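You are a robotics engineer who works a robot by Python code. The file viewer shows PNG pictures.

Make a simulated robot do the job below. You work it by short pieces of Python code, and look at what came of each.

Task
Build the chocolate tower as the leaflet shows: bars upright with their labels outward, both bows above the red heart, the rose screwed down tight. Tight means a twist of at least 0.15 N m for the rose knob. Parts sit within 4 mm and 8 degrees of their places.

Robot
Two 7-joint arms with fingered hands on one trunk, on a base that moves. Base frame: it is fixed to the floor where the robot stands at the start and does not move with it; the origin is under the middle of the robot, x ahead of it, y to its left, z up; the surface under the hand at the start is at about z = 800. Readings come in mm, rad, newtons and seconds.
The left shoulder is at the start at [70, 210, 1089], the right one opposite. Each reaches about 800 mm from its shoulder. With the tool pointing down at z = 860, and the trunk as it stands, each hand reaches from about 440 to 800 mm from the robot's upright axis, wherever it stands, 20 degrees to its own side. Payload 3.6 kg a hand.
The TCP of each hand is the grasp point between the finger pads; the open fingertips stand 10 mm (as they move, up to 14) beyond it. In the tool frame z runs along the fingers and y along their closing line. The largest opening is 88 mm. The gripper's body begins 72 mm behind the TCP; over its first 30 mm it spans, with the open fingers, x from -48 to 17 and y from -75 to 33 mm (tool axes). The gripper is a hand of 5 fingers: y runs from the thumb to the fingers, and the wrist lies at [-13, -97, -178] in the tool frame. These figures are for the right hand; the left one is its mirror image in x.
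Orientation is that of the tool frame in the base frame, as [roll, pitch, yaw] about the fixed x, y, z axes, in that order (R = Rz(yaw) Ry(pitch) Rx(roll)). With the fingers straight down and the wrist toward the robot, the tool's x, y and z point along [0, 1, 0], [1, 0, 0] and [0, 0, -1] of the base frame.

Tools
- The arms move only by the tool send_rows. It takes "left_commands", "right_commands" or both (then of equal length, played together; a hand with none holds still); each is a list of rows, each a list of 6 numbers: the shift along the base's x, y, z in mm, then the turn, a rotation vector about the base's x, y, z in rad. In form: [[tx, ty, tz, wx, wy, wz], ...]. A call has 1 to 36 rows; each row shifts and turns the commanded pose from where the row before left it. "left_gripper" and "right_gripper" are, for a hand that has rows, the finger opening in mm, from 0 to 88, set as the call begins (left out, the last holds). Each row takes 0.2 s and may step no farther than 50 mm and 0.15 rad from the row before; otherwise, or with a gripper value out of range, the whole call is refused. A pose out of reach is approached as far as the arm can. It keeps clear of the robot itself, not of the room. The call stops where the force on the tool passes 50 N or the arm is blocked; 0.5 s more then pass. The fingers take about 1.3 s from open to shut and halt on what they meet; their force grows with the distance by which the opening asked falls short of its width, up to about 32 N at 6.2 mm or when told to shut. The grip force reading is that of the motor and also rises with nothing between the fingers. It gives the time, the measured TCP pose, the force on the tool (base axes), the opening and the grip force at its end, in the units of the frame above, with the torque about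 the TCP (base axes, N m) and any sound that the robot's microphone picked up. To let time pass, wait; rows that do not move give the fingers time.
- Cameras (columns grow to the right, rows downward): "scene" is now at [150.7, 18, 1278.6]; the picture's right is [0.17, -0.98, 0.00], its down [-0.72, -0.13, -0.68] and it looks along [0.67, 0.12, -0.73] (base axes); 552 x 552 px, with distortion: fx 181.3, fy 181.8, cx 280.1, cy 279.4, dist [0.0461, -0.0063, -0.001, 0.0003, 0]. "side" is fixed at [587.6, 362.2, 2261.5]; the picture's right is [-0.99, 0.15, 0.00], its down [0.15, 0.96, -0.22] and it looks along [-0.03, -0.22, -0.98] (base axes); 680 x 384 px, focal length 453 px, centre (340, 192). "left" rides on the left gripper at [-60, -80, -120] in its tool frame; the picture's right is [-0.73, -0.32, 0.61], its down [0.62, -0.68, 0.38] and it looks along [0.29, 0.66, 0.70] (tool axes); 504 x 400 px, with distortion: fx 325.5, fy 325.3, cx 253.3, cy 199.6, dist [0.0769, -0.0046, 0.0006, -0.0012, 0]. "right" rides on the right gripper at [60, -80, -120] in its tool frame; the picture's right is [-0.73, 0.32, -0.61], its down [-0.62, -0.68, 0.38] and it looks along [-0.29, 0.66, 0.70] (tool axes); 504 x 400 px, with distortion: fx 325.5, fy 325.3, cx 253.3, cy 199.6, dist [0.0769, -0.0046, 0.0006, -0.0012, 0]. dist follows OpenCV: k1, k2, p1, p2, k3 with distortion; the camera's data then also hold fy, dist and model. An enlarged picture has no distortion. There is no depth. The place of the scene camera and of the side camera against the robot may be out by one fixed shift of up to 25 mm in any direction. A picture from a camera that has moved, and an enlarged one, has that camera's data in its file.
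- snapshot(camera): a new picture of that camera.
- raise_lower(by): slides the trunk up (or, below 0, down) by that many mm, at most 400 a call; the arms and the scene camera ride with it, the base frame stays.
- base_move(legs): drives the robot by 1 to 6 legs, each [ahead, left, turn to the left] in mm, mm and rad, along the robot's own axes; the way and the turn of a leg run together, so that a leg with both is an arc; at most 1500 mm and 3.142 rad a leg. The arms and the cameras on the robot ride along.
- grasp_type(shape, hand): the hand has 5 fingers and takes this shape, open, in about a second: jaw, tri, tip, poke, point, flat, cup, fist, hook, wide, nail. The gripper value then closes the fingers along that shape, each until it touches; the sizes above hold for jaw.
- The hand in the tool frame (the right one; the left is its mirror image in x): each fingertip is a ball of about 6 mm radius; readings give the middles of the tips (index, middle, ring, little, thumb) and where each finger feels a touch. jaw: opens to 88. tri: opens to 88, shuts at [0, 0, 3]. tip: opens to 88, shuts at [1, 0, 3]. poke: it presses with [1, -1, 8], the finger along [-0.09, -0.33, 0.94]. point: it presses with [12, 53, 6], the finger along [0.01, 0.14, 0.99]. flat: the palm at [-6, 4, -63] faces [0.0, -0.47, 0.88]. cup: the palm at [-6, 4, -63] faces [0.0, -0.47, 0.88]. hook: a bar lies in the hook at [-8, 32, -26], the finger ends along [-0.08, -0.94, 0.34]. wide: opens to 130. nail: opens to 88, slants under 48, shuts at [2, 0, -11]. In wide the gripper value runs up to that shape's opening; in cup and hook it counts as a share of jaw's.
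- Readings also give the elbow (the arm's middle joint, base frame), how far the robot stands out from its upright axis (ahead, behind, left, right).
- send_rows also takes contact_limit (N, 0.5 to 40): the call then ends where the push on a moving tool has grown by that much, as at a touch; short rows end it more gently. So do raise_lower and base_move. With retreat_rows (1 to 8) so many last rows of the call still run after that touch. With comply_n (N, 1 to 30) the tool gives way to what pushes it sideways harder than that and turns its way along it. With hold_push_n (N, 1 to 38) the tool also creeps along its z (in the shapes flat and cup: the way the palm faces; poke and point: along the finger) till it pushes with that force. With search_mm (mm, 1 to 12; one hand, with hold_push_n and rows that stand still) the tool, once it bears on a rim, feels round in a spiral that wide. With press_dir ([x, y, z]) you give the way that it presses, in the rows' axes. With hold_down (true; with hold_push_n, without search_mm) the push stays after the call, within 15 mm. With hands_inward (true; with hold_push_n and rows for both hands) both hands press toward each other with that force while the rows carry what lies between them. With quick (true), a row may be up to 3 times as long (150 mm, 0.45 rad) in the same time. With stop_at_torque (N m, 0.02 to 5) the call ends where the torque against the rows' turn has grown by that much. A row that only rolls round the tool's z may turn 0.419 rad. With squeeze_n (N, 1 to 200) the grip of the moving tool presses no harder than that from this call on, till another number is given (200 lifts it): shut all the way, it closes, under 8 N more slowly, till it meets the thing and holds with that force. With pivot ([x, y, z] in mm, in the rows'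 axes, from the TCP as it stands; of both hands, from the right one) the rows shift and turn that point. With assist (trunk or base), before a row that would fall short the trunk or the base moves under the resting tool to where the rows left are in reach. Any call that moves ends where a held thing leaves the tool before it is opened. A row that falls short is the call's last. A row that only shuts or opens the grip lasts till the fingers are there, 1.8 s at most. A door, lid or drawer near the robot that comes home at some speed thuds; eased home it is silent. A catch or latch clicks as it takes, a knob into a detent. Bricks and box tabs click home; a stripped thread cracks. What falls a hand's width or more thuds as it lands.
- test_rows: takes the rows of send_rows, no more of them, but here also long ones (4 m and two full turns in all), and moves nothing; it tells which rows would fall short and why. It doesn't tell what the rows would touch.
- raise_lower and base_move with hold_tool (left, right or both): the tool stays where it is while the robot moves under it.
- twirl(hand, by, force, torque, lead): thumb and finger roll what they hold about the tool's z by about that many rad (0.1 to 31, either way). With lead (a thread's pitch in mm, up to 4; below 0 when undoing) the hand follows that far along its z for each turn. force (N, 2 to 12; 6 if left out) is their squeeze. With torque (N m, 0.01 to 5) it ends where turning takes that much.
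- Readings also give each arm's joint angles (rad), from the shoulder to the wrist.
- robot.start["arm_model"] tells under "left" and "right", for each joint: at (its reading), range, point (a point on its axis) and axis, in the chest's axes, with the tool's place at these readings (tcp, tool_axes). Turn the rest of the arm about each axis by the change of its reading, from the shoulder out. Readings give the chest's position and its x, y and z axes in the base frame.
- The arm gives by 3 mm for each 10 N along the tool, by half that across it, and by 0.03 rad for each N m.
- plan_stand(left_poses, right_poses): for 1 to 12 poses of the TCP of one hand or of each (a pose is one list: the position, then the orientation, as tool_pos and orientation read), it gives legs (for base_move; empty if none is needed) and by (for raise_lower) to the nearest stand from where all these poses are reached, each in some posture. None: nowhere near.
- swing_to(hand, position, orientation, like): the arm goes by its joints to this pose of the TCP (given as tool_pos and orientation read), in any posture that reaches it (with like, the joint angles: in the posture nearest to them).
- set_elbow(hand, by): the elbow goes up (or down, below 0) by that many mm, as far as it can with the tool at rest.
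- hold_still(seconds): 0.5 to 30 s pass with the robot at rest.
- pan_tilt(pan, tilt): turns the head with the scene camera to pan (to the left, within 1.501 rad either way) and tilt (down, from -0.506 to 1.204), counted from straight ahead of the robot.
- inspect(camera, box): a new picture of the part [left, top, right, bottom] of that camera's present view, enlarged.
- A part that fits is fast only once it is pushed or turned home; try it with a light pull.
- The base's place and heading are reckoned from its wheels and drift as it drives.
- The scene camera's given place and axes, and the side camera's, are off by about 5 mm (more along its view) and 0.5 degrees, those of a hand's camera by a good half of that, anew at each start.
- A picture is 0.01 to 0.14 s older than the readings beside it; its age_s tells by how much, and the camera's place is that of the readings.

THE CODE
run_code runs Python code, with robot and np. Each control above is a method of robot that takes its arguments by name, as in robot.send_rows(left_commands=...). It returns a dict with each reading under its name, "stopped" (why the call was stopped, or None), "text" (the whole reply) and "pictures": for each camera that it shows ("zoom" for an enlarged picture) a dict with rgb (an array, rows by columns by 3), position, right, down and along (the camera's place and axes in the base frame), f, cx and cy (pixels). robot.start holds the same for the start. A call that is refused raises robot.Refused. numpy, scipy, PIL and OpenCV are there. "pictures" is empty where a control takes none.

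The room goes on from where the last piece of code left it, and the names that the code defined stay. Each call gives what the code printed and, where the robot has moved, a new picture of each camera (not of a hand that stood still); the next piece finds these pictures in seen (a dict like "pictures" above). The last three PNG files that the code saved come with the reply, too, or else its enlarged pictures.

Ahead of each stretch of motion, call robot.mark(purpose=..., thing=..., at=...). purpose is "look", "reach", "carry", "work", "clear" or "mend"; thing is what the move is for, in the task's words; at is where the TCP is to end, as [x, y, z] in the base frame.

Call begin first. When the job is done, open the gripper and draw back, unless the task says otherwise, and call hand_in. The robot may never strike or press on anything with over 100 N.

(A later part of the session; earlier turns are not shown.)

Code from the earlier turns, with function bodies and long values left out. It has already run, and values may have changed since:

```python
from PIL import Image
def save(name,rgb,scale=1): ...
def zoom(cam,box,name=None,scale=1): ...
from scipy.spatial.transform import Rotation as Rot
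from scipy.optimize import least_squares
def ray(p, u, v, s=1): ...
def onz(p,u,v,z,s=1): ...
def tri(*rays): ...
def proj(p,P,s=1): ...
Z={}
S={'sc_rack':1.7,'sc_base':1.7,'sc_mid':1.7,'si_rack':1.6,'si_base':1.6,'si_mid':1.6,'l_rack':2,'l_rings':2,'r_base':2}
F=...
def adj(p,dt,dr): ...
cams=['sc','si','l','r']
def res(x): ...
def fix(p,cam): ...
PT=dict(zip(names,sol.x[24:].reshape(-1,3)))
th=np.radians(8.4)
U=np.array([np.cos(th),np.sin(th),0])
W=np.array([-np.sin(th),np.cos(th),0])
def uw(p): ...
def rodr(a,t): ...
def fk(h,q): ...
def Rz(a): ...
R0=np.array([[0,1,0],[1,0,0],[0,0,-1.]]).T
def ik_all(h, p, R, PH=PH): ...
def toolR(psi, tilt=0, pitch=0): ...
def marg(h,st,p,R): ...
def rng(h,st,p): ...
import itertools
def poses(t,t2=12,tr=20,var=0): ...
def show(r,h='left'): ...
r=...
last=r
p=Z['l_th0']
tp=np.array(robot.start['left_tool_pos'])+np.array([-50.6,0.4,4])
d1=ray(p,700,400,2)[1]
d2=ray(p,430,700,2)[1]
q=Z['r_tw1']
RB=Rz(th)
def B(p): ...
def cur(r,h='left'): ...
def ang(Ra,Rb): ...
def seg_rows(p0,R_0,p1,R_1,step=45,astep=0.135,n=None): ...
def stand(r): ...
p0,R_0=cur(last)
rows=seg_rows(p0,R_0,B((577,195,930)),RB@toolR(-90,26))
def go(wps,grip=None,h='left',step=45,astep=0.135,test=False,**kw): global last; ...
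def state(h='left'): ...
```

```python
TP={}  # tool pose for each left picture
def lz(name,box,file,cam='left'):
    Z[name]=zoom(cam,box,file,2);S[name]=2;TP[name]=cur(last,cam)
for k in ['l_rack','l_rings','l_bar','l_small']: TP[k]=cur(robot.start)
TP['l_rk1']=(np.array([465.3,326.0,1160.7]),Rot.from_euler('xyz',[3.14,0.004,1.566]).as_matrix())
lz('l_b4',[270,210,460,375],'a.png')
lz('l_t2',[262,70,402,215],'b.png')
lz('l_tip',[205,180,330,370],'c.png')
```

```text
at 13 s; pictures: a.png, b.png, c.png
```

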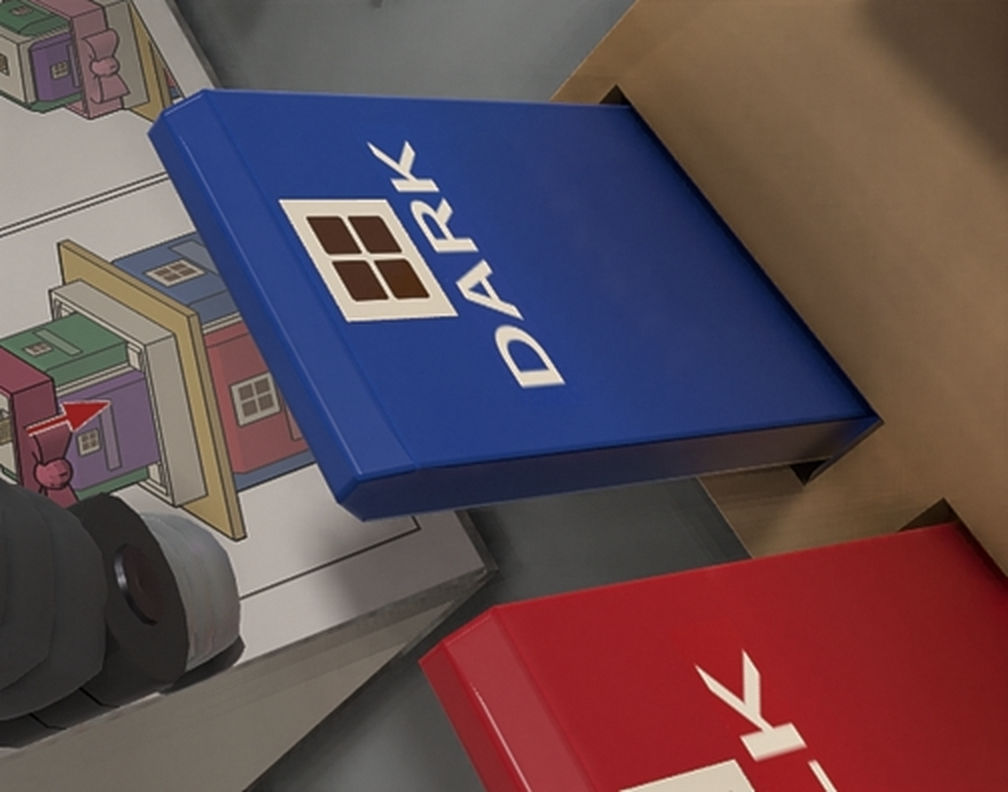

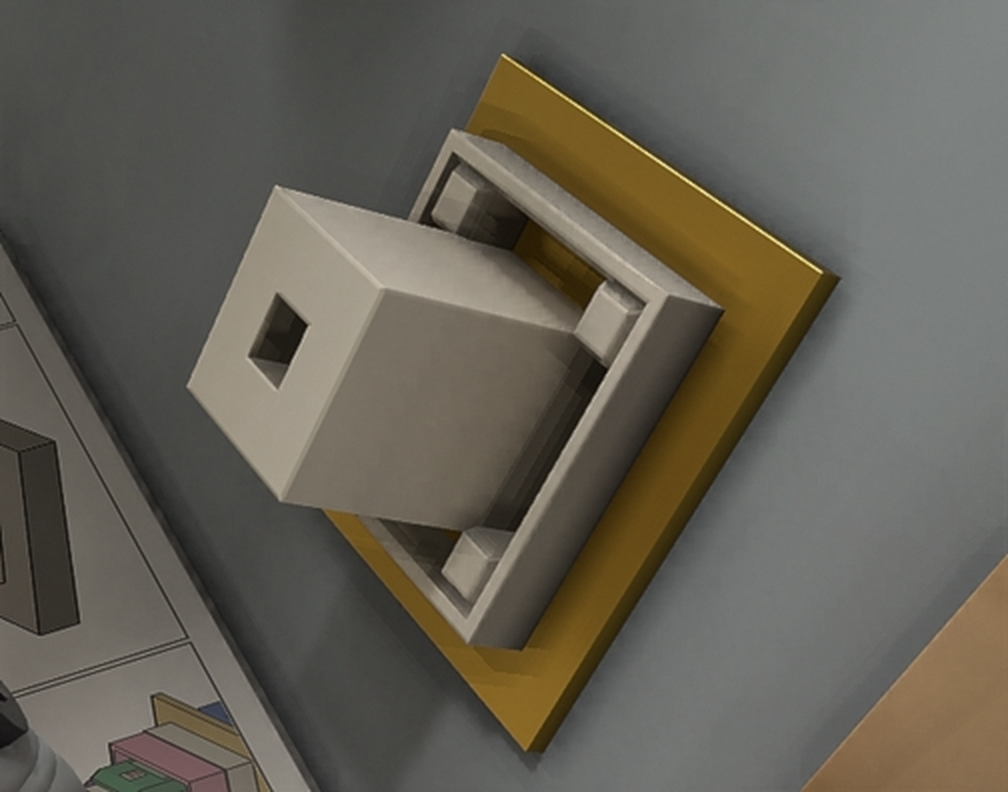

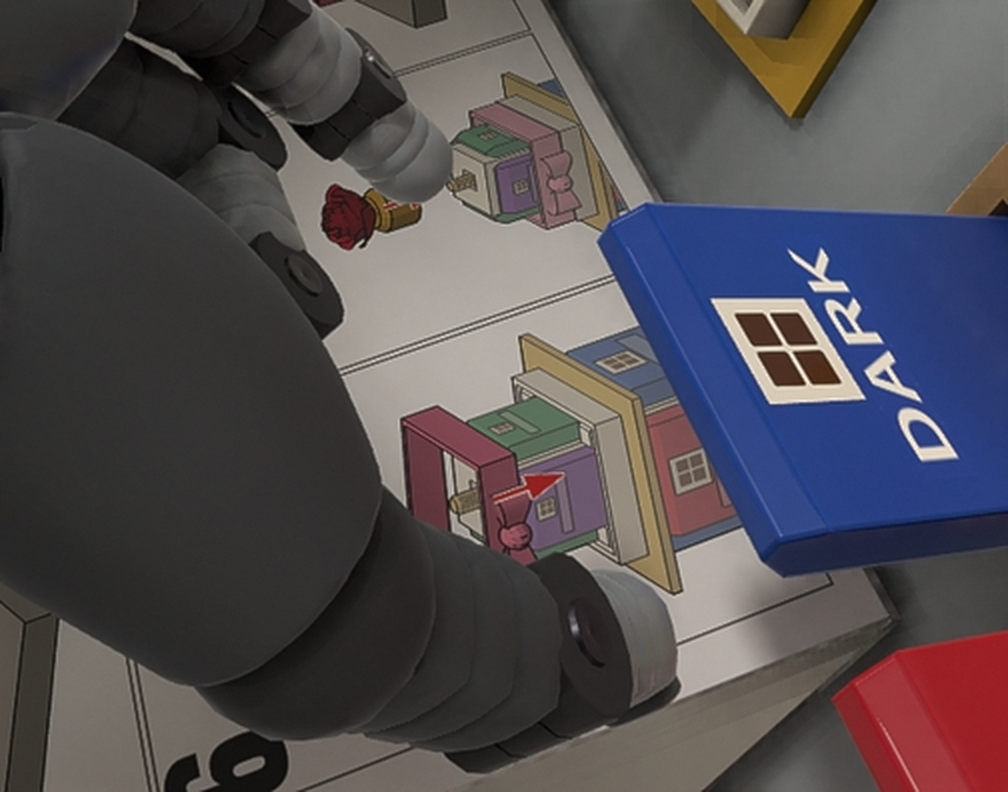

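```python
def addobs(pic,d):
    for n,uv in d.items(): F.setdefault(n,{})[pic]=uv
addobs('l_b4',dict(B4_slL=(882,423),B4_slR=(617,87),B4_icTL=(344,322),B4_icBR=(388,200),B4_chL=(416,468),B4_rgL=(360,475),B4_bkL=(336,499),B4_rgR=(165,111),B4_bkR=(150,133),B4_chR=(205,90),B4_icTR=(280,200),B4_icBL=(457,317),B4_slBL=(807,483),B3_chR=(495,606),B3_bkR=(420,661)))
addobs('l_bar',dict(B4_icTR=(501,266),B4_icBL=(417,429),B4_slBL=(347,602),B3_bkR=(44,530)))
addobs('sc_bars',dict(B4_icTR=(609,225),B4_icBL=(540,289),B3_chR=(346,210),B3_bkR=(343,168)))
addobs('si_bars',dict(B4_slBL=(427,450)))
addobs('l_t2',dict(gold_NL=(824,271),gold_NR=(503,56),gold_FL=(527,749),t2_NL=(667,294),t2_NR=(452,130),t2_FL=(469,642),c2_NL=(383,289),c2_NR=(276,186),c2_FR=(187,386),c2_FL=(282,499),h_NL=(309,324),h_NR=(277,292),h_FR=(248,357)))
addobs('l_rk1',dict(B4_slL=(579,273),B4_slR=(718,151),P4_slL=(799,444),P4_slR=(906,356),ringS_farR=(67,259),leaf_L=(470,62),B4_bkR=(617,52)))
addobs('r_tw1',dict(core_FL=(404,405),core_FR=(674,482),core_BL=(497,173),tray_FL=(227,546),tray_BL=(375,197),tray_FR=(635,645),rodtip=(676,227)))
addobs('sc_rk1',dict(ringS_farR=(488,123),ringS_farL=(327,168),ringS_nearL=(294,302),ringS_nearR=(470,257),leaf_L=(853,191),B4_slL=(721,386),P4_slL=(698,582),rack_BR=(902,294)))
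EP={k:0 for k in Z};EP.update({k:1 for k in ['l_b4','l_t2','l_tip','l_rk1','r_tw1','sc_rk1']})
def camadj(p,c,drift=None,extra=None):
    A=np.array([p['right'],p['down'],p['along']],float).T
    U_,_,Vt=np.linalg.svd(A);A=U_@Vt
    pos=np.array(p['position'],float)
    if '_A' in p: pass
    c=np.array(c,float)+(0 if extra is None else extra)
    pos=pos+p['_M']@c[:3];A=Rot.from_rotvec(p['_M']@c[3:]/1000).as_matrix()@A
    if drift is not None:
        Rd=Rz(drift[2]/1000);ctr=np.array([600,0,0.]);pos=Rd@(pos-ctr)+ctr+np.r_[drift[0],drift[1],drift[3]];A=Rd@A
    q=dict(p);q.update(position=pos,right=A[:,0],down=A[:,1],along=A[:,2]);return q
HD={0:0.0,1:-0.166}
def setM():
    for k in Z:
        if k not in EP: continue
        c=k.split('_')[0]
        if c=='l' and k in TP: Z[k]['_M']=TP[k][1]
        elif c in('sc',): Z[k]['_M']=Rz(HD[EP[k]])
        elif c=='r': Z[k]['_M']=TP[k][1] if k in TP else Rz(HD[EP[k]])@R0
        else: Z[k]['_M']=np.eye(3)
setM()
from scipy.sparse import lil_matrix
def bundle(ne,verbose=True):
    global CC,DR,PT
    names=[k for k in F if len(F[k])>=2]
    pics=sorted({c for k in names for c in F[k]});views={}
    for c in pics: views.setdefault(tuple(np.round(Z[c]['position'],0)),[]).append(c)
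    vid={c:i for i,v in enumerate(views.values()) for c in v};nv=len(views)
    P0=np.array([PT[k] if k in PT else tri(*[ray(Z[c],*uv,S[c]) for c,uv in F[k].items()])[0] for k in names])
    byp={c:([i for i,k in enumerate(names) if c in F[k]],np.array([F[k][c] for k in names if c in F[k]],float)) for c in pics}
    n0=24+4*ne+6*nv
    def res(x,rep=False):
        C_=x[:24].reshape(4,6);D=x[24:24+4*ne].reshape(-1,4);E=x[24+4*ne:n0].reshape(-1,6);P=x[n0:].reshape(-1,3);out=[]
        for c in pics:
            j=cams.index(c.split('_')[0]);idx,uv=byp[c]
            q=camadj(Z[c],C_[j],D[EP[c]-1] if (EP[c]>0 and j!=1) else None,E[vid[c]])
            d=np.linalg.norm(P[idx]-q['position'],axis=1)[:,None]
            e=(proj(q,P[idx],S[c])-uv)/S[c];sg=np.hypot(1.0,0.2*q['f']/d)
            out.append((e/sg).ravel())
            if rep: print(c,len(idx),'rms mm',round(float(np.sqrt(np.mean((e*d/q['f'])**2))),2),end='; ')
        out+= [C_[0,:3]/15,C_[1,:3]/15,C_[2,:3]/2,C_[3,:3]/2,C_[0,3:]/6,C_[1,3:]/6,C_[2,3:]/3.5,C_[3,3:]/3.5,(D/[6,6,10,0.3]).ravel(),(E/[.4,.4,.4,1,1,1]).ravel()]
        g=lambda n:P[names.index(n)]
        out.append(np.array([(g(a_)[2]-g(b_)[2])/0.4 for a_,b_ in SAMEZ]))
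        return np.concatenate(out)
    sol=least_squares(res,np.r_[np.zeros(n0),P0.ravel()],loss='soft_l1',f_scale=2)
    x=sol.x;CC=x[:24].reshape(4,6);DR=x[24:24+4*ne].reshape(-1,4);PT=dict(zip(names,x[n0:].reshape(-1,3)))
    if verbose: res(x,True);print();print(CC);print('drift',DR,'cost',sol.cost);print(x[24+4*ne:n0].reshape(-1,6))
SAMEZ=[('leaf_L','leaf_R'),('ringB_nearR','ringB_nearL'),('ringB_nearR','ringB_farL'),('ringB_nearR','ringB_farR'),('tray_FL','tray_BL'),('tray_FL','tray_FR'),('core_FL','core_FR'),('core_FL','core_BL'),('ringS_farR','ringS_farL'),('ringS_farR','ringS_nearL'),('ringS_farR','ringS_nearR'),('gold_NL','gold_FR'),('gold_NR','gold_FL'),('B4_slL','P4_slL')]
bundle(1)
def toodo(P,ep):
    if ep==0: return np.array(P)
    d=DR[ep-1];ctr=np.array([600,0,0.]);return Rz(-d[2]/1000)@(np.array(P)-ctr-np.r_[d[0],d[1],d[3]])+ctr
for k in PT:
    if k[:2] in('B4','B3','c2','t2','go','co','tr','ro','h_','P4'):print(k,uw(toodo(PT[k],1)))
```

```text
l_b4 15 rms mm 0.17; l_bar 14 rms mm 0.21; l_rack 2 rms mm 0.47; l_rings 9 rms mm 0.49; l_rk1 7 rms mm 0.32; l_small 6 rms mm 0.1; l_t2 13 rms mm 0.15; r_base 6 rms mm 0.48; r_tw1 7 rms mm 0.25; sc_bars 20 rms mm 0.24; sc_base 9 rms mm 0.25; sc_mid 1 rms mm 0.52; sc_plate 15 rms mm 0.14; sc_rack 7 rms mm 0.63; sc_rk1 8 rms mm 0.98; si_bars 13 rms mm 0.27; si_base 9 rms mm 0.35; si_mid 1 rms mm 0.59; si_plate 15 rms mm 0.15; si_rack 10 rms mm 0.46; 
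[[ 4.4 -3.  16.9  5.1 -7.3 -7.1]
 [-0.4 -0.7  8.5  1.9 -1.9 -1.1]
 [-0.2 -0.  -1.5 -1.5  0.6 -0.2]
 [ 0.3  1.2  1.3 -1.8 -1.5  0.9]]
drift [[-1.  -1.1 -6.9 -0. ]] cost 63.19599186238412
[[-0.   0.   0.  -0.3 -0.1 -0. ]
 [ 0.2  0.  -0.   0.   0.3  0.2]
 [-0.1 -0.  -0.   0.1 -0.2 -0.2]
 [ 0.   0.1 -0.  -0.3 -0.  -0.1]
 [-0.  -0.1  0.1  0.2 -0.1  0.2]
 [-0.1 -0.2 -0.1 -0.3  0.2 -0.1]
 [ 0.1  0.2  0.1  0.5 -0.4 -0. ]
 [-0.  -0.   0.   0.1 -0.1 -0. ]]
tray_FL [ 730.2 -375.4  850.2]
tray_BL [ 813.5 -374.   850.1]
tray_FR [ 730.8 -459.   850.1]
trayb_FL [ 730.1 -375.3  824.6]
core_FL [ 746.2 -390.6  920.4]
core_FR [ 746.  -443.2  920.3]
core_BL [ 798.1 -389.7  920.3]
rodtip [ 772.3 -416.7  984.5]
gold_NL [525.1 103.1 805.9]
gold_NR [533.1  18.1 805.9]
gold_FR [618.3  26.1 805.8]
gold_FL [610.1 111.2 806. ]
t2_NL [538.1  92.5 818.8]
t2_NR [543.9  31.1 818.5]
t2_FR [605.7  36.8 817.8]
t2_FL [599.5  98.3 817.9]
c2_NL [552.3  80.5 854.6]
c2_NR [555.5  45.1 854.7]
c2_FR [590.9  48.6 855. ]
c2_FL [587.6  83.9 854.6]
h_NL [565.5  69.7 855. ]
h_NR [566.5  58.7 855. ]
h_FR [577.6  59.7 854.9]
B4_chL [575.1 221.5 896.9]
B4_chR [575.2 172.2 896.9]
B4_rgL [578.2 220.5 901.2]
B4_rgR [578.6 173.  901.1]
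B4_bkL [582.  220.7 901.5]
B4_bkR [582.4 173.  901.3]
B4_slL [573.1 223.6 824.2]
B4_slR [573.3 169.9 823.9]
B4_icTL [574.9 204.8 895.4]
B4_icBR [574.8 189.  879.3]
P4_chL [506.5 212.5 847.8]
P4_chR [506.3 181.  848.4]
P4_rgL [509.8 211.6 851.6]
P4_slL [504.4 214.5 824.1]
P4_slR [504.4 178.6 824. ]
P4_slBR [516.1 178.7 824.1]
B4_icTR [574.8 188.9 895.2]
B4_icBL [574.8 205.  879.3]
B4_slBL [586.3 223.7 824.8]
B3_chR [575.4 235.7 896.6]
B3_bkR [582.6 236.4 900.9]
at 13 s; pictures: none, as the robot has not moved
```

```python
from PIL import ImageDraw
def cal(k):
    j=cams.index(k.split('_')[0]);return camadj(Z[k],CC[j])
def overlay(k,file,segs=(),balls=(),cam=None):
    q=cam or cal(k);s=S[k];im=Image.fromarray(Z[k]['rgb'].astype(np.uint8));im=im.resize((int(im.width*s),int(im.height*s)),Image.LANCZOS);d=ImageDraw.Draw(im)
    for a_,b_ in segs:
        uv=proj(q,[a_,b_],s);d.line([tuple(uv[0]),tuple(uv[1])],fill=(0,255,0),width=1)
    for c_,r_ in balls:
        uv=proj(q,c_,s)[0];rr=r_*q['f']*s/np.linalg.norm(c_-q['position']);d.ellipse([uv[0]-rr,uv[1]-rr,uv[0]+rr,uv[1]+rr],outline=(255,255,0))
    im.save(file)
def tips(r=None,h='left'):
    r=r or last;p,R=cur(r,h);return [p+R@np.array(t) for t in r[h+'_fingertips']]
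overlay('l_tip','a.png',balls=[(t,5.85) for t in tips()])
print([uw(t) for t in tips()])
```

```text
[array([577.6, 161.4, 926.7]), array([564.8, 198.5, 969.6]), array([575.3, 200.4, 980.7]), array([581. , 201.7, 990.6]), array([578.2, 227.7, 928.5])]
at 13 s; pictures: a.png
```

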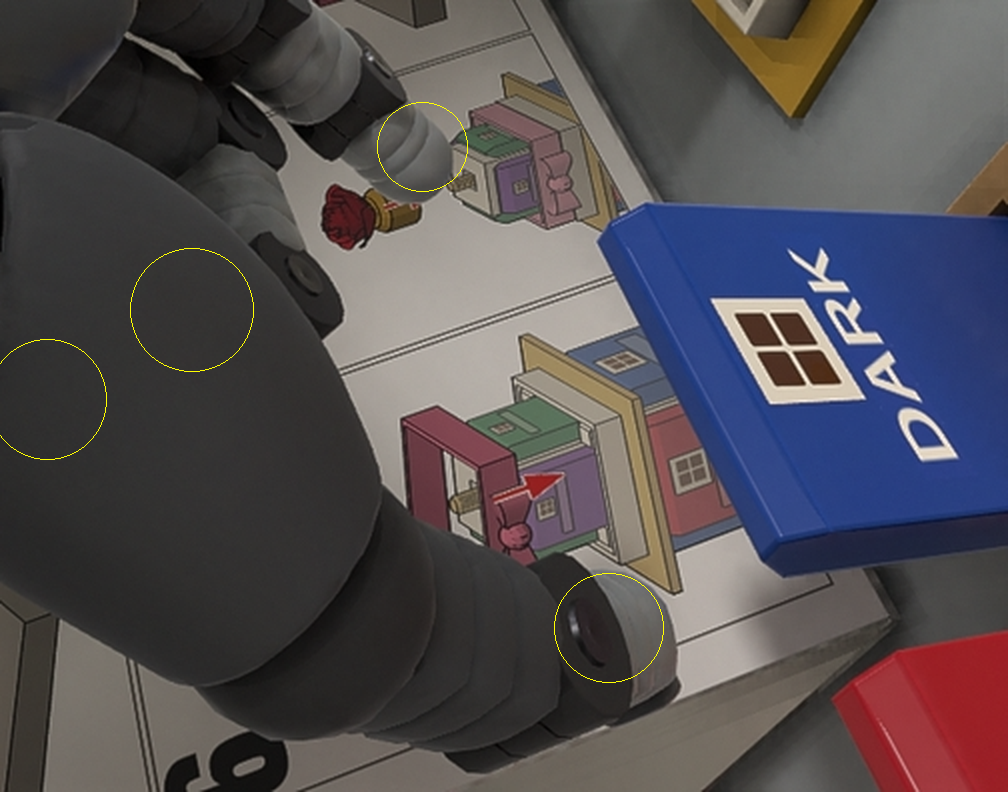

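```python
go([((577.3,196.7,915),toolR(-90,26),2),((577.3,196.7,896.5),toolR(-90,26),4)],grip=50,contact_limit=3)
print([uw(t) for t in tips()])
lz('l_tip2',[205,180,350,370],'a.png');overlay_cam=None
```

```text
stopped: None | t 15.4 | pos [542.8, 278.9, 898.3] [-3.139, -0.453, 0.145] | F [-0.3, -0.3, 0.1] M [-0.01, 0.0, 0.01] | w 50.1 0.1
  q [1.749, 1.796, -2.578, 1.789, 2.621, -0.408, -2.45] elbow [259.0, 395.4, 1278.1] tips [0.4, 29.9, 3.7] [-0.3, -31.8, 3.4] {}
  table pose [577.7 196.6 898.3] psi,tilt,pitch [-90.1  26.    0.1]
[array([579.7, 166.7, 895.1]), array([566.6, 200.4, 937.5]), array([577. , 202.2, 948.7]), array([581.9, 203.5, 958.6]), array([579. , 228.4, 895.2])]
at 15 s; pictures: scene, left, side, a.png
```

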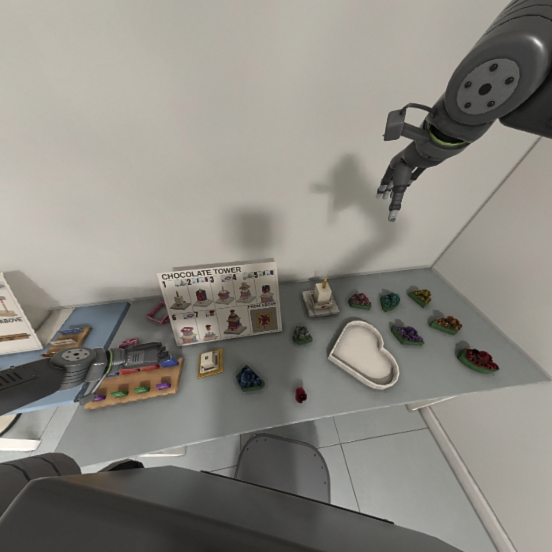

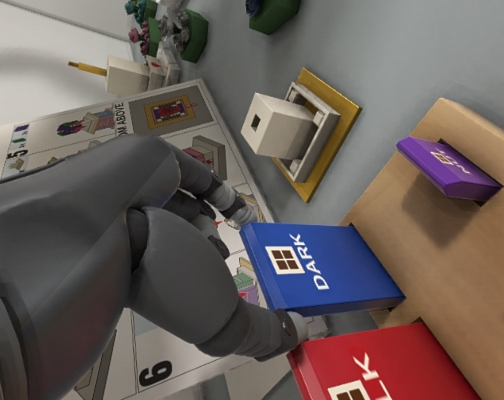

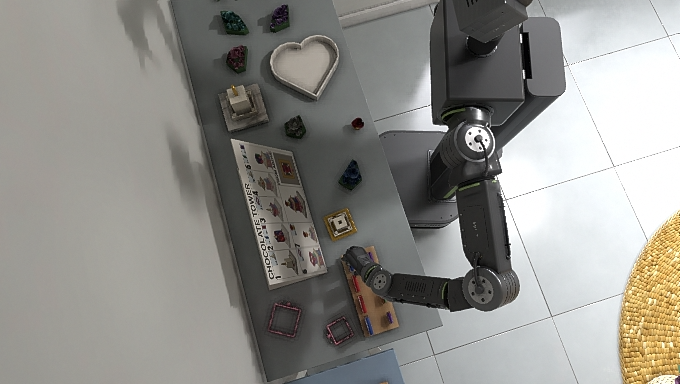

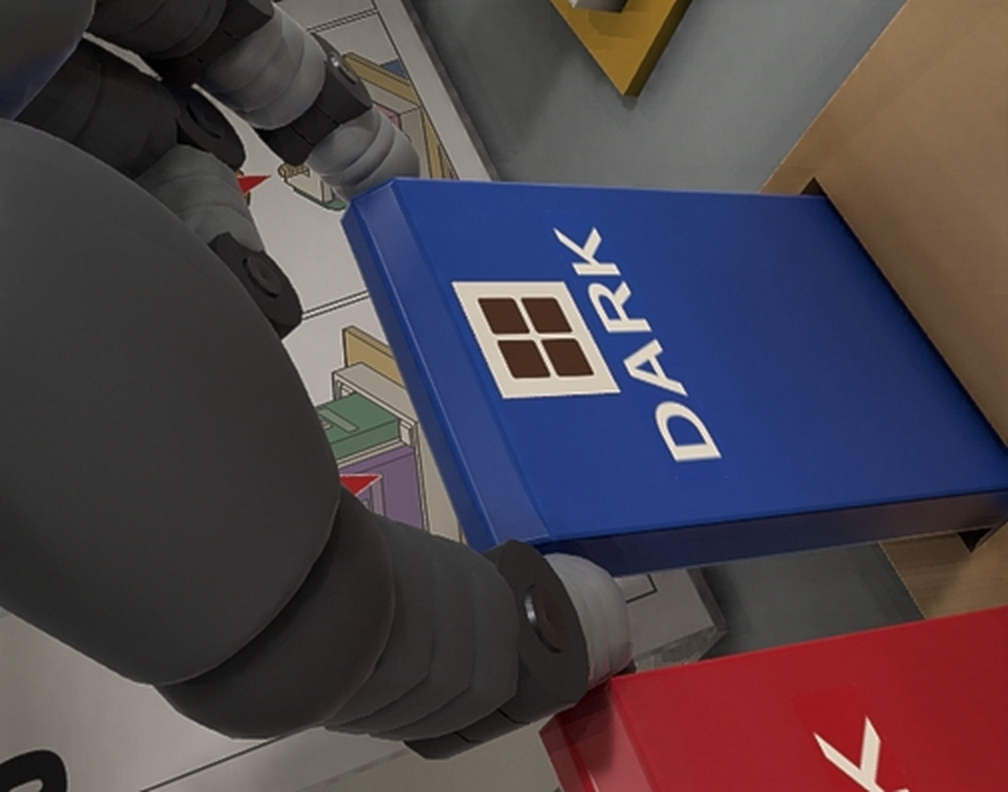

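```python
def grip(w,h='left',n=1,**kw):
    global last
    last=robot.send_rows(**{h+'_commands':[[0,0,0,0,0,0]]*n,h+'_gripper':w},**kw);show(last,h);state(h);return last
def rel(ds,grip=None,h='left',**kw):
    global last
    rows=[list(map(float,np.r_[B(d[:3]),B(d[3:]) if len(d)>3 else [0,0,0]])) for d in ds]
    a={h+'_commands':rows}
    if grip is not None:a[h+'_gripper']=grip
    last=robot.send_rows(**a,**kw);show(last,h);state(h);return last
grip(0,squeeze_n=10)
print(last['text'])
if 44<last['left_gripper_width']<51:
    robot.mark(purpose='carry',thing='blue bar (right side)',at=B((772,-448,915)).tolist())
    rel([(0,0,6),(0,0,10),(0,0,14),(0,0,20),(0,0,25),(0,0,25),(0,0,15)])
    lz('l_h1',[215,190,400,345],'a.png')
    Z['sc_h1']=zoom('scene',[120,320,190,390],'b.png',1.7);S['sc_h1']=1.7
```

```text
stopped: None | t 16.7 | pos [543.0, 279.0, 898.2] [-3.139, -0.453, 0.145] | F [0.2, 0.1, -0.1] M [0.01, -0.02, 0.02] | w 44.4 10.0
  q [1.751, 1.794, -2.578, 1.789, 2.62, -0.408, -2.45] elbow [259.0, 395.4, 1278.1] tips [0.4, 27.6, 3.5] [-0.3, -29.1, 2.5] {'left_touch': [[-0.2, 24.9, 3.1], None, None, None, [0.2, -25.1, 3.7]]}
  table pose [577.9 196.7 898.2] psi,tilt,pitch [-90.1  26.    0.1]
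clock: 16.7
left_tool_pos: [543.0, 279.0, 898.2]
left_orientation: [-3.139, -0.453, 0.145]
left_wrist_force: [0.2, 0.1, -0.1]
left_mean force: [-0.22, -0.21, -0.36]
left_moment: [0.01, -0.02, 0.02]
left_gripper_width: 44.4
left_gripper_force: 10.0
left_shape: tip
left_fingertips: [[0.4, 27.6, 3.5], [7.0, -2.5, -44.6], [21.2, -5.2, -51.6], [30.2, -7.1, -54.6], [-0.3, -29.1, 2.5]]
left_touch: [[-0.2, 24.9, 3.1], -, -, -, [0.2, -25.1, 3.7]]
left_joint angles: [1.751, 1.794, -2.578, 1.789, 2.62, -0.408, -2.45]
left_elbow: [259.0, 395.4, 1278.1]
right_tool_pos: [677.5, -331.7, 1344.6]
right_orientation: [-3.139, 0.001, 1.402]
right_wrist_force: [0.6, 0.1, -0.5]
right_mean force: [-0.01, -0.03, -0.08]
right_moment: [0.02, -0.02, 0.01]
right_gripper_width: 87.6
right_gripper_force: 0.1
right_shape: jaw
right_fingertips: [[4.1, 48.9, 1.8], [-8.4, 49.9, 2.6], [-22.8, 49.7, -0.4], [-35.8, 48.1, -15.3], [-0.9, -49.5, 0.5]]
right_joint angles: [2.187, 0.672, -1.719, 1.682, 1.529, -1.41, 1.016]
right_elbow: [368.6, -523.7, 1454.8]
left joints allow a turn about the tool's z of: [2.793, 0.0]
trunk travel left (down, up): [-844.0, 96.0]
robot x, y, heading: [154.4, -104.3, -0.166]
stands out: [616.0, 267.0, 586.0, 446.0]
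chest position: [157.6, -104.0, 1310.0]
chest axes: [[0.9859, -0.1671, -0.0018], [0.1671, 0.9859, -0.0011], [0.002, 0.0008, 1.0]]
head pan, tilt: [0.175, 0.822]
stopped: None | t 18.6 | pos [542.8, 279.8, 1009.9] [-3.139, -0.452, 0.144] | F [0.3, 0.1, 0.1] M [-0.01, -0.03, -0.04] | w 44.0 9.9
  q [1.396, 2.002, -1.925, 2.03, 2.248, -0.611, -1.953] elbow [205.7, 394.5, 1319.3] tips [0.4, 27.6, 3.5] [-0.3, -29.1, 2.5] {'left_touch': [[-0.5, 24.3, 3.4], None, None, None, [-0.2, -25.0, 2.4]]}
  table pose [ 577.9  197.5 1009.9] psi,tilt,pitch [-90.1  25.9   0.1]
at 19 s; pictures: scene, left, side, a.png, b.png
```

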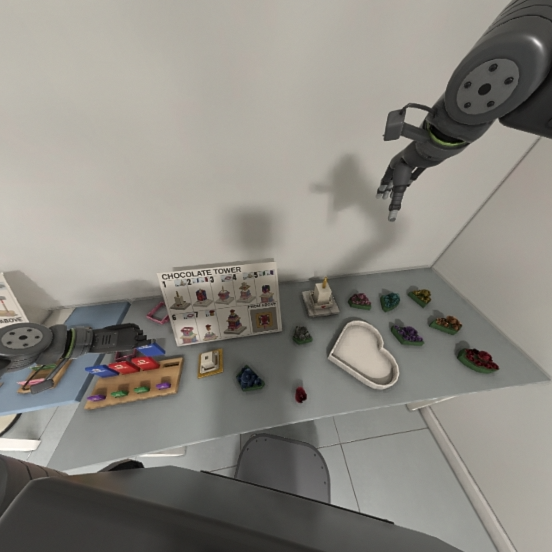

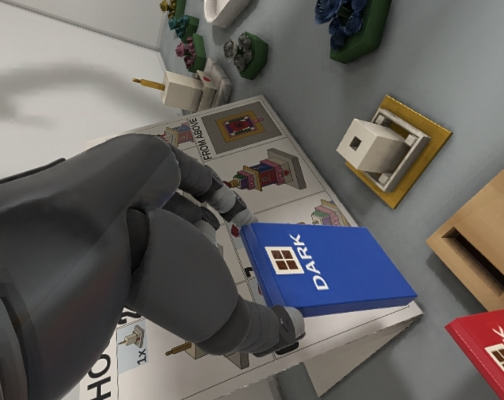

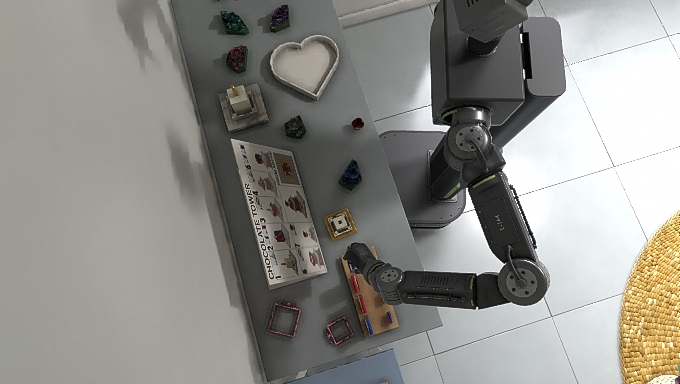

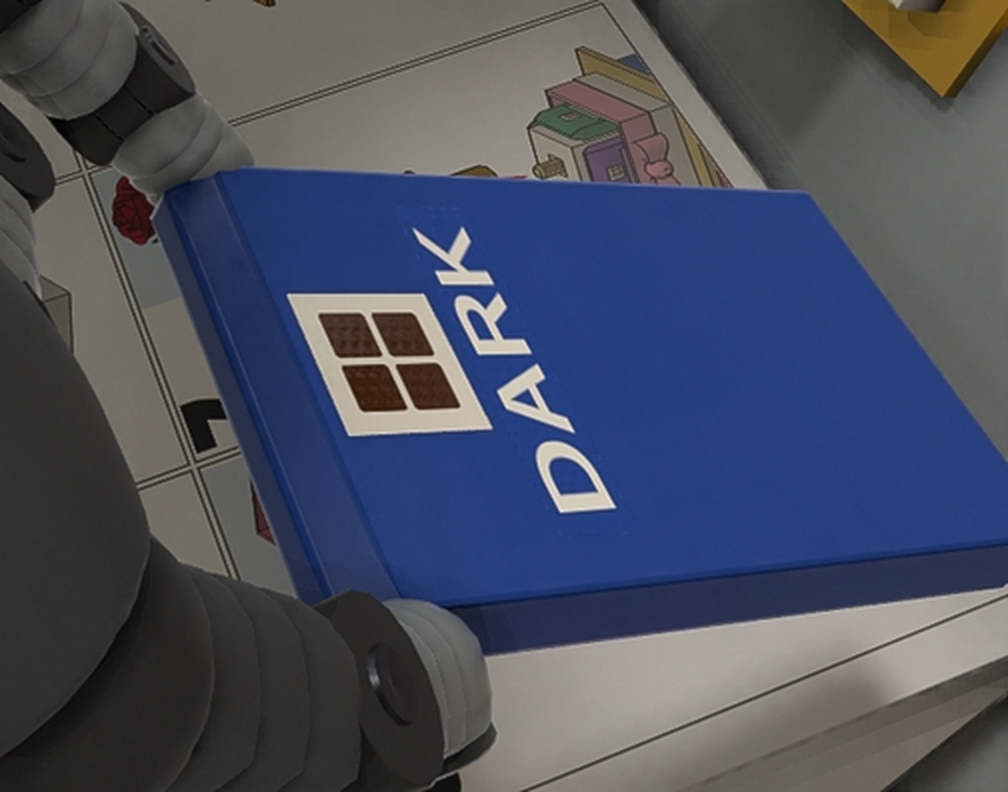

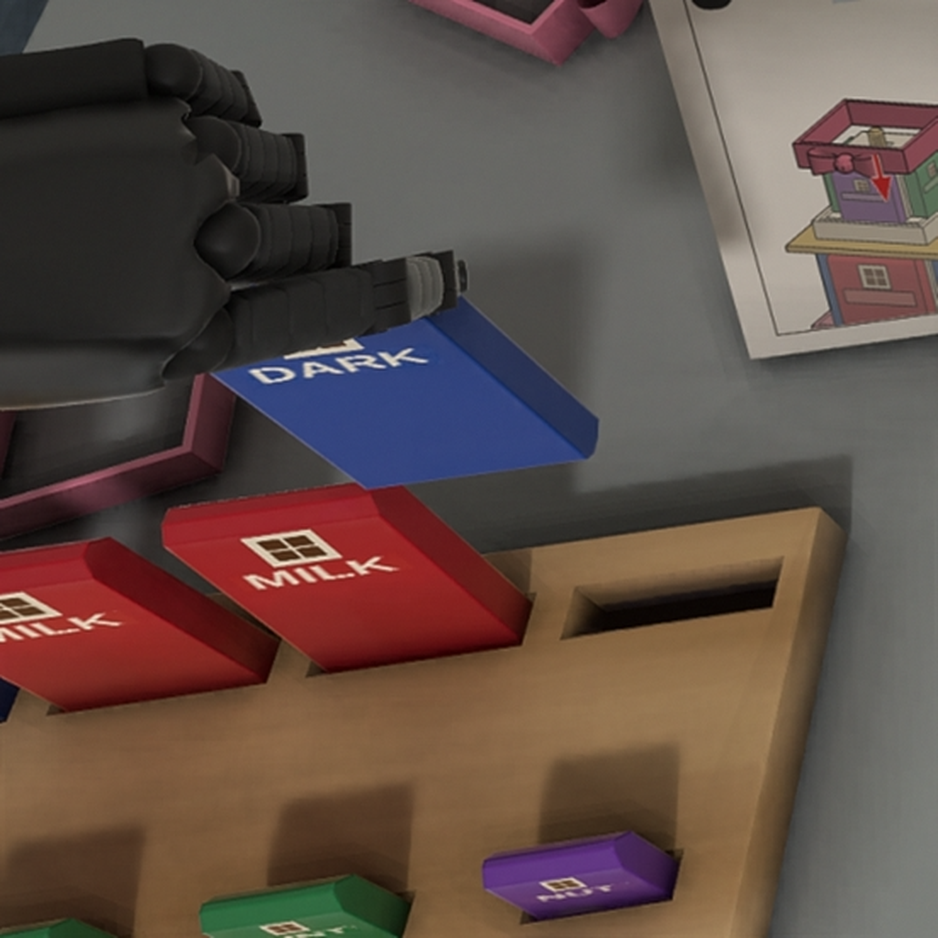

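```python
lz('l_h1',[225,195,430,345],'a.png')
lz('l_h1b',[350,215,430,320],'b.png')
```

```text
at 19 s; pictures: a.png, b.png
```

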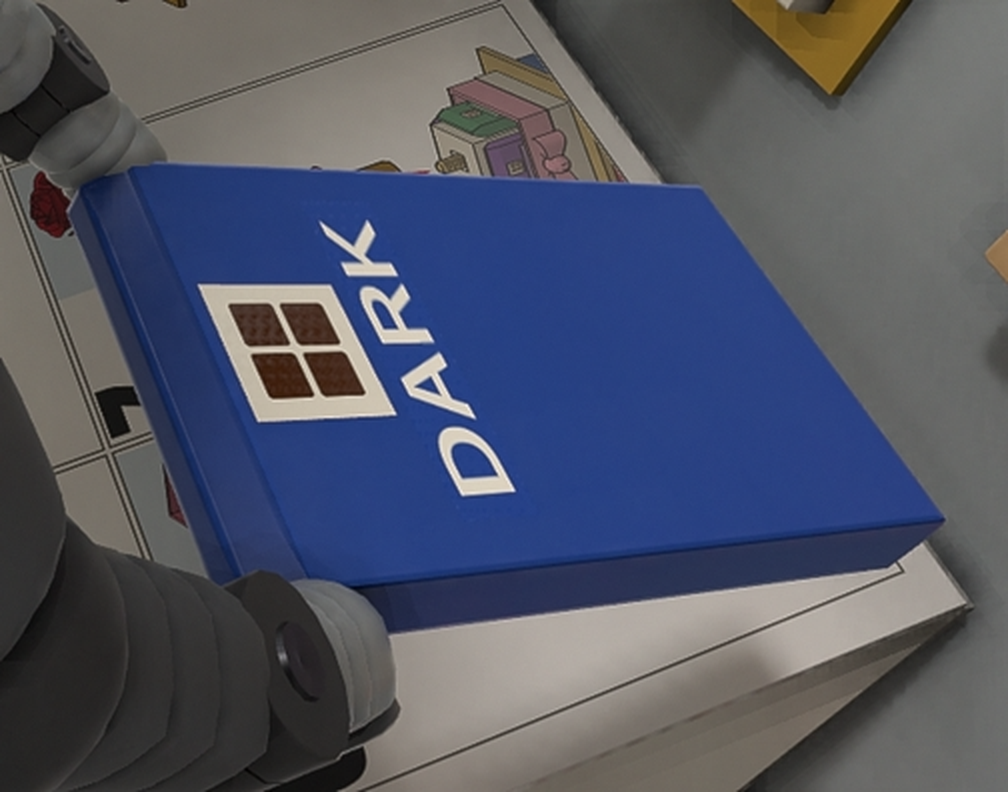

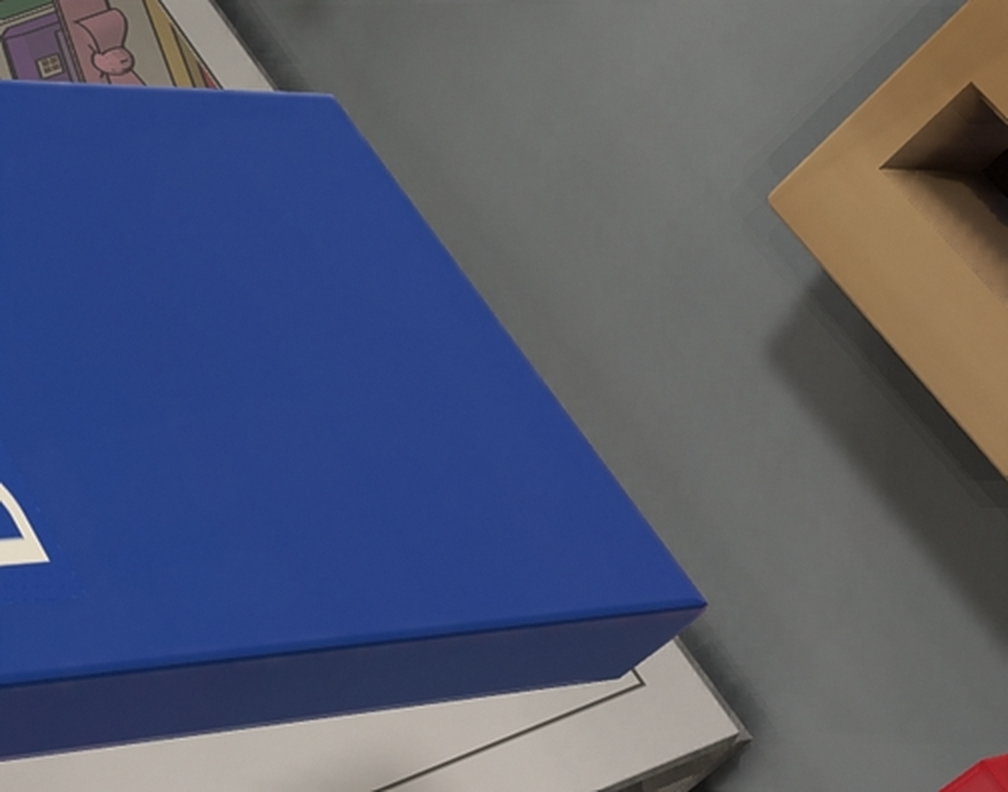

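```python
def setpic(k,ep,cam=None):
    EP[k]=ep;setM()
EP.update(l_h1=1,l_h1b=1,sc_h1=1,l_tip2=1);setM()
def fitpose(obs,model,p0,R_0,nx=0,x0=(),prior=None,sig=None):
    """obs: {pic:{name:uv}}; model(x)->dict name->xyz; returns p,R (odometry frame),x"""
    def res(v):
        R=Rot.from_rotvec(v[3:6]/1000).as_matrix()@R_0;p=p0+v[:3];m=model(v[6:]);out=[]
        for k,o in obs.items():
            q=cal(k);P=np.array([p+R@np.array(m[n],float) for n in o]);d=np.linalg.norm(P-q['position'],axis=1)[:,None]
            wgt=1 if k[0]=='l' else 0.3
            out.append((wgt*(proj(q,P,S[k])-np.array(list(o.values()),float))/S[k]/np.hypot(1.0,0.1*q['f']/d)).ravel())
        if sig is not None: out.append(v[:6]/np.array(sig,float))
        return np.concatenate(out)
    s=least_squares(res,np.r_[np.zeros(6),x0]);v=s.x
    print('fit rms',round(float(np.sqrt(np.mean(s.fun**2))),2),'max',round(float(np.abs(s.fun).max()),2),'x',np.round(v[6:],2).tolist())
    return p0+v[:3],Rot.from_rotvec(v[3:6]/1000).as_matrix()@R_0,v[6:]
def barmodel(x):
    H,T=x if len(x) else (HB,TB);w=24.65
    return dict(icTL=(-.2,8,-6),icTR=(-.2,-8,-6),icBL=(-.2,8,-22),icBR=(-.2,-8,-22),chR=(0,-w,-4.4),chL=(0,w,-4.4),bkR=(7.2,-23.85,0),bkL=(7.2,23.85,0),rgR=(3.2,-23.85,0),rgL=(3.2,23.85,0),botL=(0,w,-H),botR=(0,-w,-H),botLb=(T,w,-H),botRb=(T,-w,-H))
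obs={'l_h1':dict(icTL=(258,421),icTR=(198,284),icBL=(397,415),icBR=(331,285),chR=(131,166),bkR=(68,208),botL=(944,521),botR=(700,186),botLb=(892,567)),
     'l_h1b':dict(botL=(707,604),botR=(332,95),botLb=(621,679))}
pb,Rb_,x=fitpose(obs,barmodel,B((575,197,1013)),RB,x0=(92,10))
HB,TB=x
def eul(R): return np.round(Rot.from_matrix(RB.T@R).as_euler('ZYX',degrees=True),2).tolist()
print(uw(pb),eul(Rb_),'foot centre',uw(pb+Rb_@[TB/2,0,-HB]))
q=cal('sc_h1');print(proj(q,[pb+Rb_@np.array(barmodel(())[n]) for n in ['botL','botR','botRb']],1.7))
p,R=cur(last);held=(R.T@(pb+Rb_@[TB/2,0,-HB]-p),R.T@Rb_);print(held[0])
```

```text
fit rms 0.73 max 2.27 x [88.64, 9.41]
[ 574.4  200.  1015.6] [-0.02, 0.43, 0.69] foot centre [578.4 201.1 926.9]
[[347.2 487.3]
 [568.6 457.4]
 [579.8 418.6]]
[-35.7  -3.4  74.9]
at 19 s; pictures: none, as the robot has not moved
```

```python
def barmodel(x):
    H,T,w,ic,iz=x if len(x) else (HB,TB,WB,IC,IZ)
    return dict(icTL=(-.2,ic,-iz),icTR=(-.2,-ic,-iz),icBL=(-.2,ic,-iz-2*ic),icBR=(-.2,-ic,-iz-2*ic),chR=(0,-w+.2,-4.4),chL=(0,w-.2,-4.4),bkR=(7.2,-w+1.1,0),bkL=(7.2,w-1.1,0),rgR=(3.2,-w+1.1,0),rgL=(3.2,w-1.1,0),botL=(0,w,-H),botR=(0,-w,-H),botLb=(T,w,-H),botRb=(T,-w,-H))
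pb,Rb_,x=fitpose(obs,lambda x:barmodel((x[0],x[1],25,x[2],x[3])),B((575,197,1013)),RB,x0=(90,9.5,8,6))
HB,TB,IC,IZ=x;WB=25
print(uw(pb),eul(Rb_),'foot centre',uw(pb+Rb_@[TB/2,0,-HB]))
held=(R.T@(pb+Rb_@[TB/2,0,-HB]-p),R.T@Rb_);print(held[0])
x_,y_,h_=last['robot x, y, heading']
tgt=225*U-230*W;dh=np.radians(-25)+th-h_
V=np.array([[np.sin(dh)/dh,-(1-np.cos(dh))/dh],[(1-np.cos(dh))/dh,np.sin(dh)/dh]])
leg=np.linalg.solve(V,(Rz(-h_)@(tgt-[x_,y_,0]))[:2]);print(leg,dh)
# where the hand would ride to
pn=tgt+Rz(dh)@(p-[x_,y_,0]);print(uw(pn))
```

```text
fit rms 0.74 max 2.14 x [90.24, 9.52, 8.09, 6.12]
[ 575.5  199.1 1014.7] [-0.15, 0.18, 0.54] foot centre [580.  199.9 924.5]
[-35.4  -2.2  77.8]
[119.6 -65.1] -0.12372465583105866
[ 701.9   36.4 1009.9]
at 19 s; pictures: none, as the robot has not moved
```

```python
cn=np.array([x_,y_,0.]);pf=B((650,-440,1010));pnow=cn+Rz(-dh)@(pf-tgt);Rnow=RB.T@Rz(-dh)@RB@toolR(0,26)
print(uw(pnow))
wps=[((560,60,1015),toolR(-65,26)),(uw(pnow),Rnow)]
go(wps,test=True)
```

```text
[ 585.2 -281.7 1010. ]
14 left hand would fall short: row 4, 5, 6, 7, 8, 9, 10, 11, 12, 13, 14 (row 4: joint 4 at its end (1 is at the shoulder); short by 9.0 mm and 0.035 rad; another posture of the arm reaches the last pose; with assist the robot looks for a place from which the rows are in reach)
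left fingertips at the last pose, as now bent (base frame): [[646.0, -185.0, 1009.0], [622.0, -209.0, 1059.0], [617.0, -200.0, 1071.0], [614.0, -194.0, 1079.0], [591.0, -200.0, 1009.0]]
at 19 s; pictures: scene, side
```

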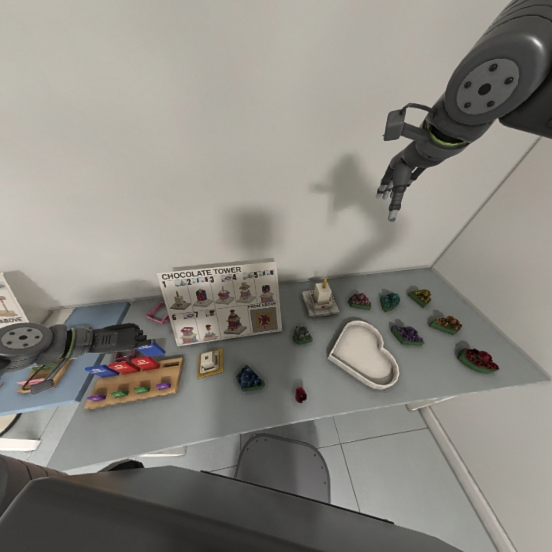

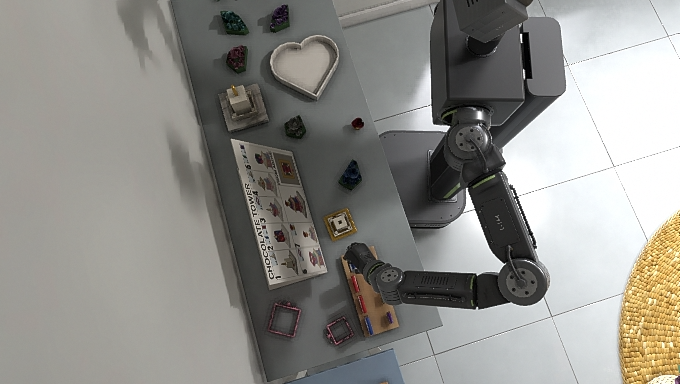

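```python
Ps=poses(26);best=[]
for st in itertools.product([180,195,210,225],[-260,-245,-230,-215,-200],[-32,-28,-25,-22],[218]):
    m={k:marg('left',st,*v) for k,v in Ps.items()}
    best.append((min(m.values()),st,m))
best.sort(key=lambda x:-x[0])
for b_ in best[:10]: print(round(b_[0],2),b_[1],{k:round(float(v),2) for k,v in b_[2].items() if v<0.25})
for st in [stand(last),(210,-230,-25,218)]:
    for ps,t in [(-90,26),(-70,10),(-45,0),(-45,26),(0,0),(0,26)]:
        print(np.round(st),ps,t,[round(float(marg('left',st,(640,w,985),toolR(ps,t))),2) for w in range(200,-401,-60)])
```

```text
0.1 (225, -230, -28, 218) {'right': 0.11, 'rightH': 0.1, 'pB4H': 0.25, 'pB3': 0.14, 'pB3H': 0.12, 'pG3': 0.23, 'sright': 0.19, 'ring': 0.17}
0.09 (210, -215, -32, 218) {'right': 0.12, 'rightH': 0.1, 'pB4H': 0.21, 'pB3': 0.11, 'pB3H': 0.09, 'pG3': 0.22, 'sright': 0.19, 'ring': 0.17}
0.09 (210, -230, -25, 218) {'right': 0.09, 'rightH': 0.1, 'pB3': 0.22, 'pB3H': 0.21, 'pG3': 0.09, 'sright': 0.23, 'ring': 0.09}
0.09 (210, -230, -28, 218) {'right': 0.12, 'rightH': 0.1, 'pB3': 0.17, 'pB3H': 0.13, 'pG3': 0.19, 'sright': 0.21, 'ring': 0.09}
0.09 (225, -200, -32, 218) {'right': 0.11, 'rightH': 0.09, 'pB4H': 0.23, 'pB3': 0.12, 'pB3H': 0.09, 'leftH': 0.25, 'pG3': 0.24, 'sright': 0.18}
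0.08 (225, -230, -25, 218) {'right': 0.11, 'rightH': 0.1, 'pB3': 0.22, 'pB3H': 0.18, 'pG3': 0.08, 'sright': 0.21, 'ring': 0.17}
0.08 (210, -200, -32, 218) {'right': 0.11, 'rightH': 0.08, 'pB4H': 0.25, 'pB3': 0.15, 'pB3H': 0.12, 'pG3': 0.25, 'sright': 0.21}
0.08 (225, -215, -28, 218) {'right': 0.1, 'rightH': 0.08, 'pB3': 0.18, 'pB3H': 0.16, 'sright': 0.21}
0.08 (195, -215, -32, 218) {'right': 0.13, 'rightH': 0.1, 'pB4H': 0.24, 'pB3': 0.12, 'pB3H': 0.1, 'pG3': 0.21, 'sright': 0.21, 'ring': 0.08}
0.08 (225, -245, -25, 218) {'right': 0.12, 'rightH': 0.1, 'pB3': 0.17, 'pB3H': 0.15, 'pG3': 0.17, 'sright': 0.21, 'ring': 0.08}
[ 138. -126.  -18.  220.] -90 26 [0.42, 0.52, 0.49, 0.43, 0.4, 0.42, 0.48, 0.58, 0.7, 0.72, 0.56]
[ 138. -126.  -18.  220.] -70 10 [0.44, 0.53, 0.51, 0.46, 0.44, 0.47, 0.54, 0.64, 0.67, 0.68, 0.52]
[ 138. -126.  -18.  220.] -45 0 [0.47, 0.54, 0.47, 0.42, 0.41, 0.44, 0.51, 0.59, 0.57, 0.59, 0.49]
[ 138. -126.  -18.  220.] -45 26 [0.41, 0.31, 0.25, 0.24, 0.27, 0.26, 0.25, 0.26, 0.29, 0.32, 0.23]
[ 138. -126.  -18.  220.] 0 0 [0.42, 0.33, 0.28, 0.28, 0.23, 0.23, 0.23, 0.26, 0.29, 0.3, 0.19]
[ 138. -126.  -18.  220.] 0 26 [0.19, 0.07, 0.02, 0.01, 0.04, 0.06, 0.1, 0.12, 0.12, 0.01, -9.0]
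[ 210 -230  -25  218] -90 26 [0.28, 0.39, 0.42, 0.31, 0.2, 0.12, 0.09, 0.11, 0.18, 0.29, 0.44]
[ 210 -230  -25  218] -70 10 [0.13, 0.17, 0.22, 0.27, 0.2, 0.13, 0.11, 0.15, 0.22, 0.34, 0.49]
[ 210 -230  -25  218] -45 0 [0.26, 0.22, 0.24, 0.27, 0.16, 0.1, 0.09, 0.12, 0.21, 0.33, 0.43]
[ 210 -230  -25  218] -45 26 [0.35, 0.31, 0.16, 0.04, -9.0, -9.0, -9.0, 0.01, 0.06, 0.12, 0.18]
[ 210 -230  -25  218] 0 0 [0.34, 0.29, 0.16, 0.05, -9.0, -9.0, 0.02, 0.04, 0.09, 0.15, 0.2]
[ 210 -230  -25  218] 0 26 [0.28, 0.14, 0.05, 0.01, -0.12, -0.15, -0.06, -0.0, 0.05, 0.08, 0.09]
at 19 s; pictures: none, as the robot has not moved
```

```python
tgt=212*U-228*W;dh=np.radians(-27)+th-h_
V=np.array([[np.sin(dh)/dh,-(1-np.cos(dh))/dh],[(1-np.cos(dh))/dh,np.sin(dh)/dh]])
leg=np.linalg.solve(V,(Rz(-h_)@(tgt-[x_,y_,0]))[:2]);print(leg,dh)
pf=B((690,-460,990));pnow=cn+Rz(-dh)@(pf-tgt);Rnow=RB.T@Rz(-dh)@RB@toolR(-12,26)
print(uw(pnow))
wps=[((630,110,1000),toolR(-75,26)),((645,-100,990),toolR(-45,26)),(uw(pnow),Rnow)]
def ok(wps,h='left',step=45,astep=0.135):
    p,R=cur(last,h);rows=[]
    for w_ in wps:
        p1=B(w_[0]);R1=RB@w_[1] if w_[1] is not None else R
        rows+=seg_rows(p,R,p1,R1,step,astep,w_[2] if len(w_)>2 else None);p,R=p1,R1
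    t=robot.test_rows(**{h+'_commands':rows})['text'];print(len(rows),t.split('\n')[0]);return t.startswith('every row')
if ok(wps):
    go(wps)
    if last['stopped'] is None:
        last=robot.base_move(legs=[[float(leg[0]),float(leg[1]),float(dh)]]);show(last);state();print(stand(last),last['robot x, y, heading'])
```

```text
[108.  -66.1] -0.1586312408709453
[ 646.2 -279.3  990. ]
14 every row is in reach
stopped: None | t 22.2 | pos [680.7, -185.4, 992.3] [3.137, -0.459, 1.667] | F [0.3, -0.7, -1.0] M [-0.01, 0.06, 0.01] | w 43.5 10.4
  q [1.702, -0.155, -2.283, 1.353, 1.274, -1.419, 1.719] elbow [542.9, -29.1, 1329.3] tips [0.4, 27.6, 3.5] [1.2, -29.0, 3.0] {'left_touch': [[0.1, 25.0, 2.5], None, None, None, [-0.2, -24.3, 2.9]]}
  table pose [ 646.3 -282.8  992.3] psi,tilt,pitch [-2.9 26.3 -0.3]
stopped: None | t 24.4 | pos [747.9, -358.4, 992.7] [3.138, -0.455, 1.51] | F [0.7, -0.4, -1.2] M [0.02, -0.04, 0.01] | w 43.5 9.7
  q [1.702, -0.155, -2.281, 1.353, 1.272, -1.419, 1.719] elbow [639.7, -185.1, 1331.4] tips [0.4, 27.6, 3.5] [-0.4, -29.0, 2.9] {'left_touch': [[0.1, 25.3, 3.2], None, None, None, [-0.9, -25.3, 2.5]]}
  table pose [ 687.5 -463.8  992.7] psi,tilt,pitch [-11.9  26.1  -0.2]
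(np.float64(210.9305855632285), np.float64(-232.90087271337427), np.float64(-26.849241003212512), np.float64(219.10000000000014)) [242.9, -197.4, -0.322]
at 24 s; pictures: scene, right, left, side
```

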